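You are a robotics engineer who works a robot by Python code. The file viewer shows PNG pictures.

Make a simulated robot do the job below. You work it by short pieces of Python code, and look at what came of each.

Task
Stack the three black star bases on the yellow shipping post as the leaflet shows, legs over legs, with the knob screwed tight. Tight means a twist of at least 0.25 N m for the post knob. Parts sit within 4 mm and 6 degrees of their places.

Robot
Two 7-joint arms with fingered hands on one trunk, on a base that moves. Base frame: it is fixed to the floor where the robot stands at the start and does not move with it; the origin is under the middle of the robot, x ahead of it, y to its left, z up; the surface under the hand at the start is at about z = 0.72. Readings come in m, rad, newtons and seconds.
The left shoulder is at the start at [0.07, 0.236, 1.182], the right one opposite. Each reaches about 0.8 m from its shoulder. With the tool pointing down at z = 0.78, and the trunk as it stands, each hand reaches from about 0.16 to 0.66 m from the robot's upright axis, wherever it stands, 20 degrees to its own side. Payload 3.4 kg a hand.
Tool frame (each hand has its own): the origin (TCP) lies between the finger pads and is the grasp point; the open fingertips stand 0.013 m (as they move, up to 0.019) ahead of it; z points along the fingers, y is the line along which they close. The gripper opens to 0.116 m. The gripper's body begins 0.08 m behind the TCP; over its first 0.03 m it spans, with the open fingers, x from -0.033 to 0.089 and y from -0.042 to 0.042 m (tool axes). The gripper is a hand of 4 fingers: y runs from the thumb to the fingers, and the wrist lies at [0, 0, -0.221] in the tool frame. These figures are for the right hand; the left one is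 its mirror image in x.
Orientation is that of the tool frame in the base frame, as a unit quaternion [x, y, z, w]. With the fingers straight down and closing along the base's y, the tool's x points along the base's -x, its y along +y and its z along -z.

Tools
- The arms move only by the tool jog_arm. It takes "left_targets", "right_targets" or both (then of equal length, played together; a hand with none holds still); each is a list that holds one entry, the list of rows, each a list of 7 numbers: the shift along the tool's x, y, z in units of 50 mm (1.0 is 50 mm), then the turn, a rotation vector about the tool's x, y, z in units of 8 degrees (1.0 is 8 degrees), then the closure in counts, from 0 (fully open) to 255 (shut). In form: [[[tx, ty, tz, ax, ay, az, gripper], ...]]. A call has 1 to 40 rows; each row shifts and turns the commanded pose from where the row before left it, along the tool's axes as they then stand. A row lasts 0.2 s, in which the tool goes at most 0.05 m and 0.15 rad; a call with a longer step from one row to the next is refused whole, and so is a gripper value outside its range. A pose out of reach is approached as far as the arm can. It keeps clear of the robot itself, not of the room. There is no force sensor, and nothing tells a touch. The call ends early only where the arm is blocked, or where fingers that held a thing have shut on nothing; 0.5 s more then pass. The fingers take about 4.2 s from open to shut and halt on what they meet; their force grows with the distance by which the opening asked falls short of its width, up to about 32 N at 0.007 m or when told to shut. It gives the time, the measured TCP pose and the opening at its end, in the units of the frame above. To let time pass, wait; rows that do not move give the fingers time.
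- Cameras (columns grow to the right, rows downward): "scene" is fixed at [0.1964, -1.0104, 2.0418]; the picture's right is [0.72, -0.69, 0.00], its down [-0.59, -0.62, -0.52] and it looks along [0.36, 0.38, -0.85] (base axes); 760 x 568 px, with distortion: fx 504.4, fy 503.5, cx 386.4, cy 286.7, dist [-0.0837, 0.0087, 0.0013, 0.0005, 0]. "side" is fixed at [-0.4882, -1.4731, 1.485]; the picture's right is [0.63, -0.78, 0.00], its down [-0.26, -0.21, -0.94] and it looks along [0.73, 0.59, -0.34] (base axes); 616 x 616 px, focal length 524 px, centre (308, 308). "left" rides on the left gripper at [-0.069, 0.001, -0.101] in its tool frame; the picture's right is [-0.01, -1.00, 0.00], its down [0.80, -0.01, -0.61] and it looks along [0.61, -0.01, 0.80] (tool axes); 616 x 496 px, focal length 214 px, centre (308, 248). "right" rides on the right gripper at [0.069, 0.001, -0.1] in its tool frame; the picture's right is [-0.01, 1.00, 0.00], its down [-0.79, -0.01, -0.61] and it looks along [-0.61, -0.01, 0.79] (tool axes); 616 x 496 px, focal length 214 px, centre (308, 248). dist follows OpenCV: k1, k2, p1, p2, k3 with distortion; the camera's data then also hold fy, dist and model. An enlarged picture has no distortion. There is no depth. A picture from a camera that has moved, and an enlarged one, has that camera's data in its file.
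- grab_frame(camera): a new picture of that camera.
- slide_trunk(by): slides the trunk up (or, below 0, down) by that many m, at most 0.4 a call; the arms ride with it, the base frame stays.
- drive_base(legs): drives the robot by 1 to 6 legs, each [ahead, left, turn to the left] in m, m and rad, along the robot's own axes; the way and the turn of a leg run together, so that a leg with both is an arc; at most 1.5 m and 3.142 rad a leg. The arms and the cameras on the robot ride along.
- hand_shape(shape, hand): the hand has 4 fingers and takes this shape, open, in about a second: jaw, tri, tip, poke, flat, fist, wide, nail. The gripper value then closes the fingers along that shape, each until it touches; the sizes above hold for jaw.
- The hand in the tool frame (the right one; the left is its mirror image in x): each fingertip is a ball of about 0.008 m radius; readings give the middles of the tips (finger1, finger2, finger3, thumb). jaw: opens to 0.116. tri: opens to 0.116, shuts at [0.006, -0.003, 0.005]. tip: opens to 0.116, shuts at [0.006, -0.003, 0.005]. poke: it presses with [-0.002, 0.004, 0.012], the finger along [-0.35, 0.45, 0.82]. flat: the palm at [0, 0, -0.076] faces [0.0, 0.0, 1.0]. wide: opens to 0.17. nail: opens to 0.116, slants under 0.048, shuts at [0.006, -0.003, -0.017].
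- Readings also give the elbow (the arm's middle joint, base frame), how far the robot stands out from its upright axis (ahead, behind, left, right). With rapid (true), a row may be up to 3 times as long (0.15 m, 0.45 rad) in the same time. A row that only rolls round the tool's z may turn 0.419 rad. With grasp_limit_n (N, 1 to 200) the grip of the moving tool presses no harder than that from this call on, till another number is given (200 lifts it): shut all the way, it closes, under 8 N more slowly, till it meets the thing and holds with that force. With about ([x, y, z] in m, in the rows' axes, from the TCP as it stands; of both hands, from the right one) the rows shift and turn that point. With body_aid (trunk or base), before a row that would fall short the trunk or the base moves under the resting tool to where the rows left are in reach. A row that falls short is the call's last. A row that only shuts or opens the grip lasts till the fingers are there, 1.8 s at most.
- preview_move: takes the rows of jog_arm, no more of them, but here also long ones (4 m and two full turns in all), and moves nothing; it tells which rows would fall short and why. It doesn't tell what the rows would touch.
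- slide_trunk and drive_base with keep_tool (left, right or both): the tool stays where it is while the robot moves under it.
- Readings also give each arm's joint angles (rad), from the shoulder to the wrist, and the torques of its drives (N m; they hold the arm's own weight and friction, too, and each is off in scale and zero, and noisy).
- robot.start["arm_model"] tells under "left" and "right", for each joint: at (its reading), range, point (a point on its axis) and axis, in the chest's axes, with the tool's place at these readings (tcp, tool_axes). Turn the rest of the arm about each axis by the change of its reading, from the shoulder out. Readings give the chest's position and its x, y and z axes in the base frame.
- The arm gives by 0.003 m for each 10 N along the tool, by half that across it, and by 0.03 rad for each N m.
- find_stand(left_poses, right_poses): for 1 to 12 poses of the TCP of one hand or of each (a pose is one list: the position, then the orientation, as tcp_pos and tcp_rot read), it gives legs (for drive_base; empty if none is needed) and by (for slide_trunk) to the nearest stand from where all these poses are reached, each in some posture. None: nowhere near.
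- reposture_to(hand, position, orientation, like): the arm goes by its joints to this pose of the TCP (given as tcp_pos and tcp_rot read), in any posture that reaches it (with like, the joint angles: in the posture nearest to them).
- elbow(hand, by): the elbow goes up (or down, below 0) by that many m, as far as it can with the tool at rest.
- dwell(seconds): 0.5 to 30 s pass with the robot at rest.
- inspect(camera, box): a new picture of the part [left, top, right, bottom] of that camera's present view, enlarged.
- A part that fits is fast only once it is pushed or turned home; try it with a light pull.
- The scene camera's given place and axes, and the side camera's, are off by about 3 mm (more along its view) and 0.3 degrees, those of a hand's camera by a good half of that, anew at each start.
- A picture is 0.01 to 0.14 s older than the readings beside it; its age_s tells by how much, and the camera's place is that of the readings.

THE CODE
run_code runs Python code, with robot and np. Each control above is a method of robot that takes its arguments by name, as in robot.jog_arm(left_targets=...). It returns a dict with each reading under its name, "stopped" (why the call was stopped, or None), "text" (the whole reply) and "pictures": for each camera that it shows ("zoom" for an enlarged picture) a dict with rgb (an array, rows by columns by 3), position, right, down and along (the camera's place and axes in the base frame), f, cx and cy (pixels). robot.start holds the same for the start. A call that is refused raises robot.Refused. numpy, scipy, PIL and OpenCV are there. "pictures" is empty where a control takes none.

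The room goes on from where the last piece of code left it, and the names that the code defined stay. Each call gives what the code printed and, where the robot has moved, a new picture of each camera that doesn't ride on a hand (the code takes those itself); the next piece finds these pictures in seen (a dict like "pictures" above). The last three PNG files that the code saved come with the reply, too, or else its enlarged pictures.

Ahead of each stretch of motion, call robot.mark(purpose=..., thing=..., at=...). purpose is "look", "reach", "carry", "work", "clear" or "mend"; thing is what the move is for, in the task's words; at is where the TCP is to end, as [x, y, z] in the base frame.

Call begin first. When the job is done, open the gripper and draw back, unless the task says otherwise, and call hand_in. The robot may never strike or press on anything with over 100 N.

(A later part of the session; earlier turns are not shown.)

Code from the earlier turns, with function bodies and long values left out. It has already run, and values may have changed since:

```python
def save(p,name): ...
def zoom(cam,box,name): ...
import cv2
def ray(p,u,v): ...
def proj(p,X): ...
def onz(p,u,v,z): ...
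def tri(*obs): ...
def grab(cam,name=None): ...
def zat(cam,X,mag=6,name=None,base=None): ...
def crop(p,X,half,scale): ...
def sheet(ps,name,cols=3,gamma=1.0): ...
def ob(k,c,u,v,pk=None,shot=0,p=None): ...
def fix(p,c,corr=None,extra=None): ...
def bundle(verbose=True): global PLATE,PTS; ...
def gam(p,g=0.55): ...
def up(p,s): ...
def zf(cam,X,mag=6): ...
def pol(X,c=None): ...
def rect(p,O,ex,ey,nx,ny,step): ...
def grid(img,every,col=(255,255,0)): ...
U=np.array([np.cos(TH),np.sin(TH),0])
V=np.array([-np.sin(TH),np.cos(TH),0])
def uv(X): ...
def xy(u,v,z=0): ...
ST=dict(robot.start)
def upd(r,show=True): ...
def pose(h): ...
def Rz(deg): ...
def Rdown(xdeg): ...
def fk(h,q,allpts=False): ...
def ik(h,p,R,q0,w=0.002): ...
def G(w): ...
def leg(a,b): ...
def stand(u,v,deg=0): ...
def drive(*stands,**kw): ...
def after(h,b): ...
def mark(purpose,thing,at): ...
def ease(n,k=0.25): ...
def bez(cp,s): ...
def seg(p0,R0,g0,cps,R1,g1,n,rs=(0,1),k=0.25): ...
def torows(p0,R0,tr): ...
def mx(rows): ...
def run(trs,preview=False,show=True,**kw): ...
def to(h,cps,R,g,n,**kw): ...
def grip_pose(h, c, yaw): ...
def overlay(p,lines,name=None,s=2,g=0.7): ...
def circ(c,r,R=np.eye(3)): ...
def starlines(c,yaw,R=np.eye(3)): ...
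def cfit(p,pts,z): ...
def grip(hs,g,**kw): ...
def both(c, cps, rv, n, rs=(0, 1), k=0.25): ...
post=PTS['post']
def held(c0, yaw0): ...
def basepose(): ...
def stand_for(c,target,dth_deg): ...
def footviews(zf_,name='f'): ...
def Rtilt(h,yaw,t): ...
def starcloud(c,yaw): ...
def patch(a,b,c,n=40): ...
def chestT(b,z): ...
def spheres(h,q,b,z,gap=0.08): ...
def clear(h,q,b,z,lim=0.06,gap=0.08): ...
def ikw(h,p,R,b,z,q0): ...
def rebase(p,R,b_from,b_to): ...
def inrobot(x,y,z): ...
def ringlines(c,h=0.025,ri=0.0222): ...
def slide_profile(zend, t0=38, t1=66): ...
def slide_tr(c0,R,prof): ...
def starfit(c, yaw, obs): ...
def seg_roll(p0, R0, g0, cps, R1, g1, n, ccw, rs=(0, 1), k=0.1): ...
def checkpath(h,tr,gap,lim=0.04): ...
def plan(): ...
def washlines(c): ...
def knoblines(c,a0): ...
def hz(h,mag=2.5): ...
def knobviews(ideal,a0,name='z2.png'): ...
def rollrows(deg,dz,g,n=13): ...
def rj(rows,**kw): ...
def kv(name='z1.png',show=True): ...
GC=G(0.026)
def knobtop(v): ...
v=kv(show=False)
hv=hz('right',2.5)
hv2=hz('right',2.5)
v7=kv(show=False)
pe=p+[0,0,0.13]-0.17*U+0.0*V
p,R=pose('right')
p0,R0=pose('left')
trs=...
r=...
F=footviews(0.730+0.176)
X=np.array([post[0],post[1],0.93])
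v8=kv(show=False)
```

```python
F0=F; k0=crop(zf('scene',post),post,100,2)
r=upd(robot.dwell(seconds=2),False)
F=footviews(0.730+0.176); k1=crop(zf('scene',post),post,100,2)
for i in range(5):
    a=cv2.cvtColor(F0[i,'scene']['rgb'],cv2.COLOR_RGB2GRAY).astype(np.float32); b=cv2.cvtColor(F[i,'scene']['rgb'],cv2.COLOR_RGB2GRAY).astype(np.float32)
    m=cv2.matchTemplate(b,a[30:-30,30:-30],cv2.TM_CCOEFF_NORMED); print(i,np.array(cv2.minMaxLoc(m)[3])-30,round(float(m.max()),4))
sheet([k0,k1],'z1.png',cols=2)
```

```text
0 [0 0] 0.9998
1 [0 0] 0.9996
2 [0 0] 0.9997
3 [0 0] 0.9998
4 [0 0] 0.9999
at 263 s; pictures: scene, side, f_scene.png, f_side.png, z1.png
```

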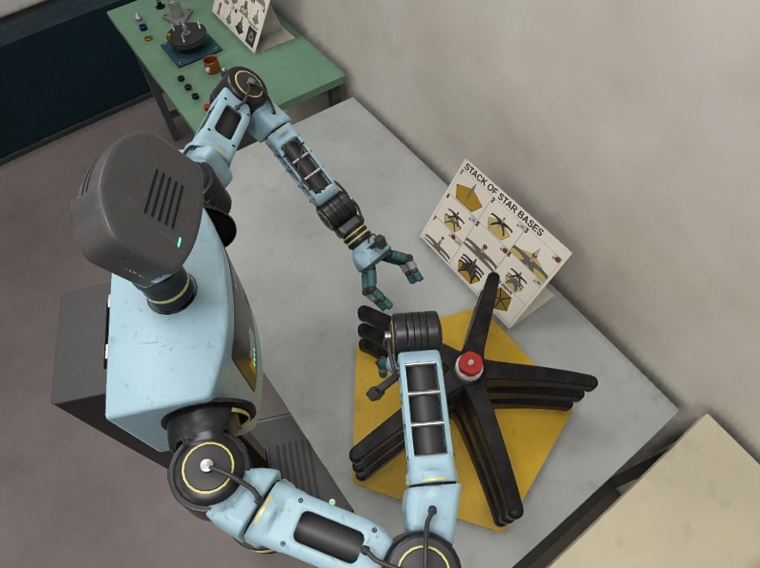

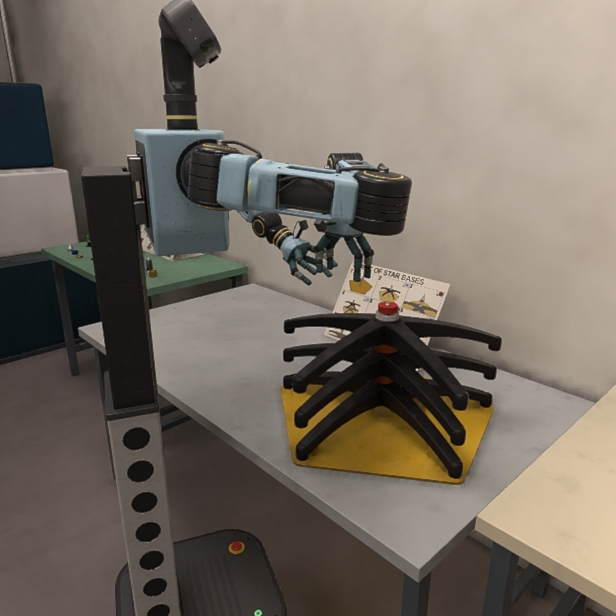

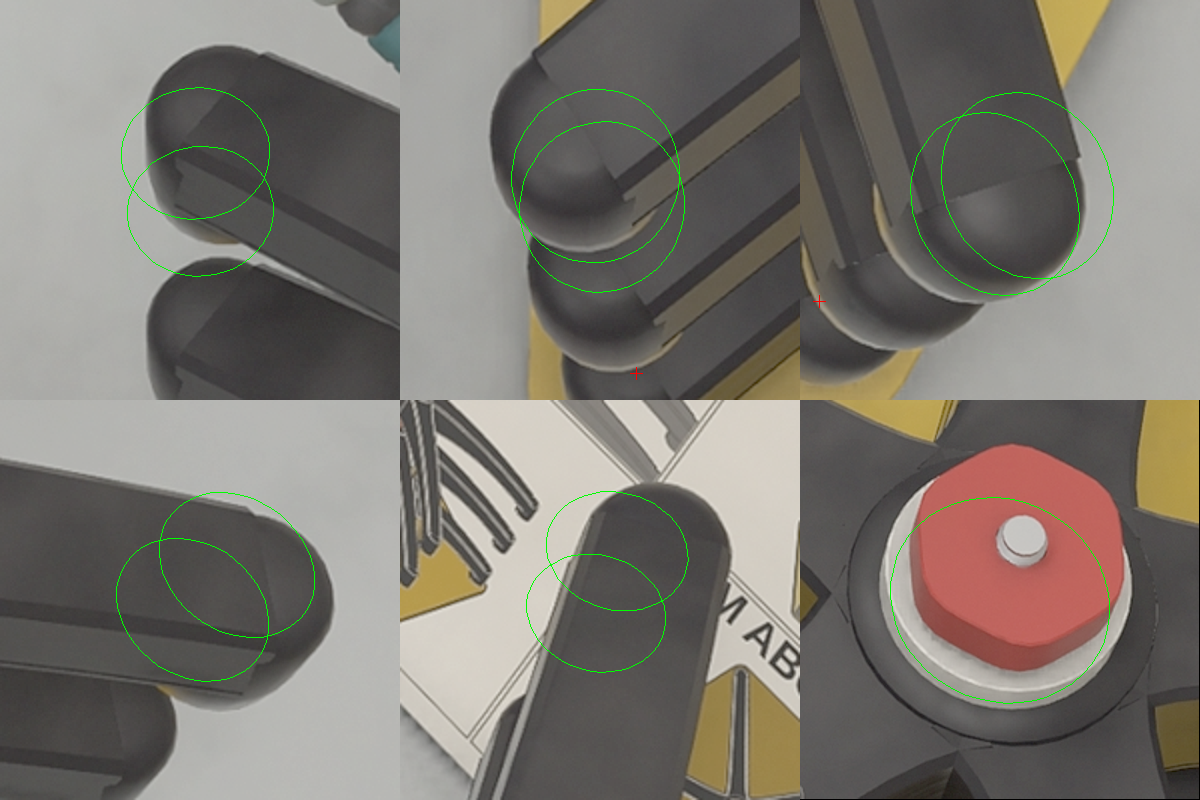

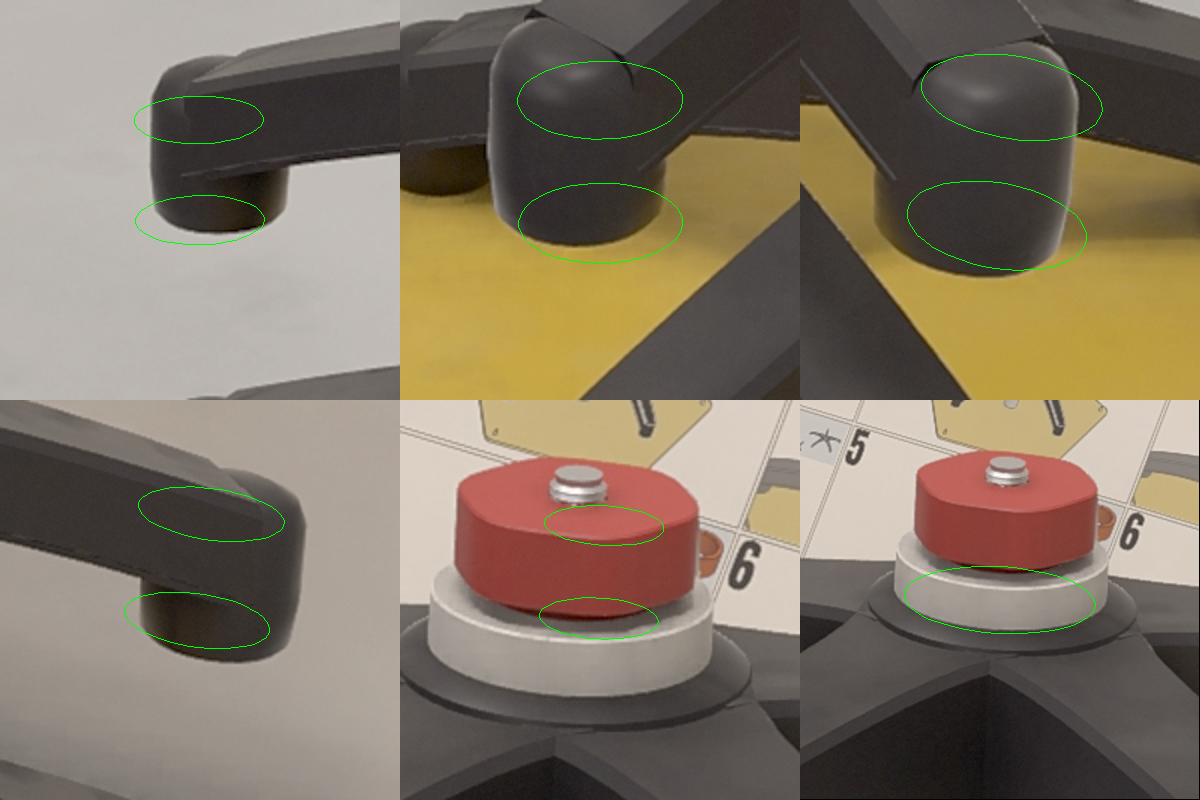

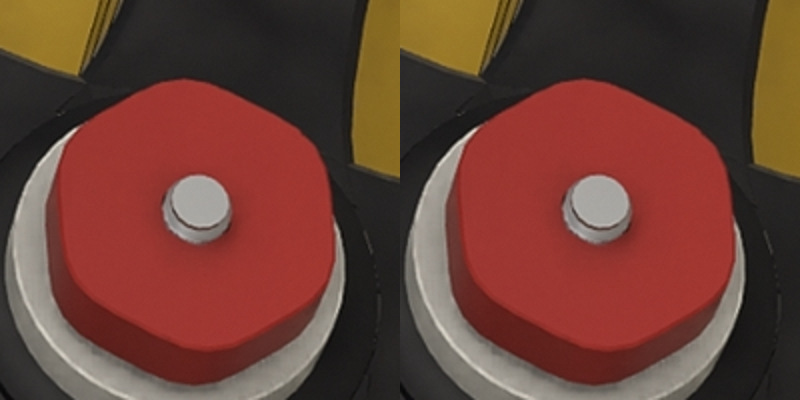

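Request:
hand_in()

```text
Handed in.
```

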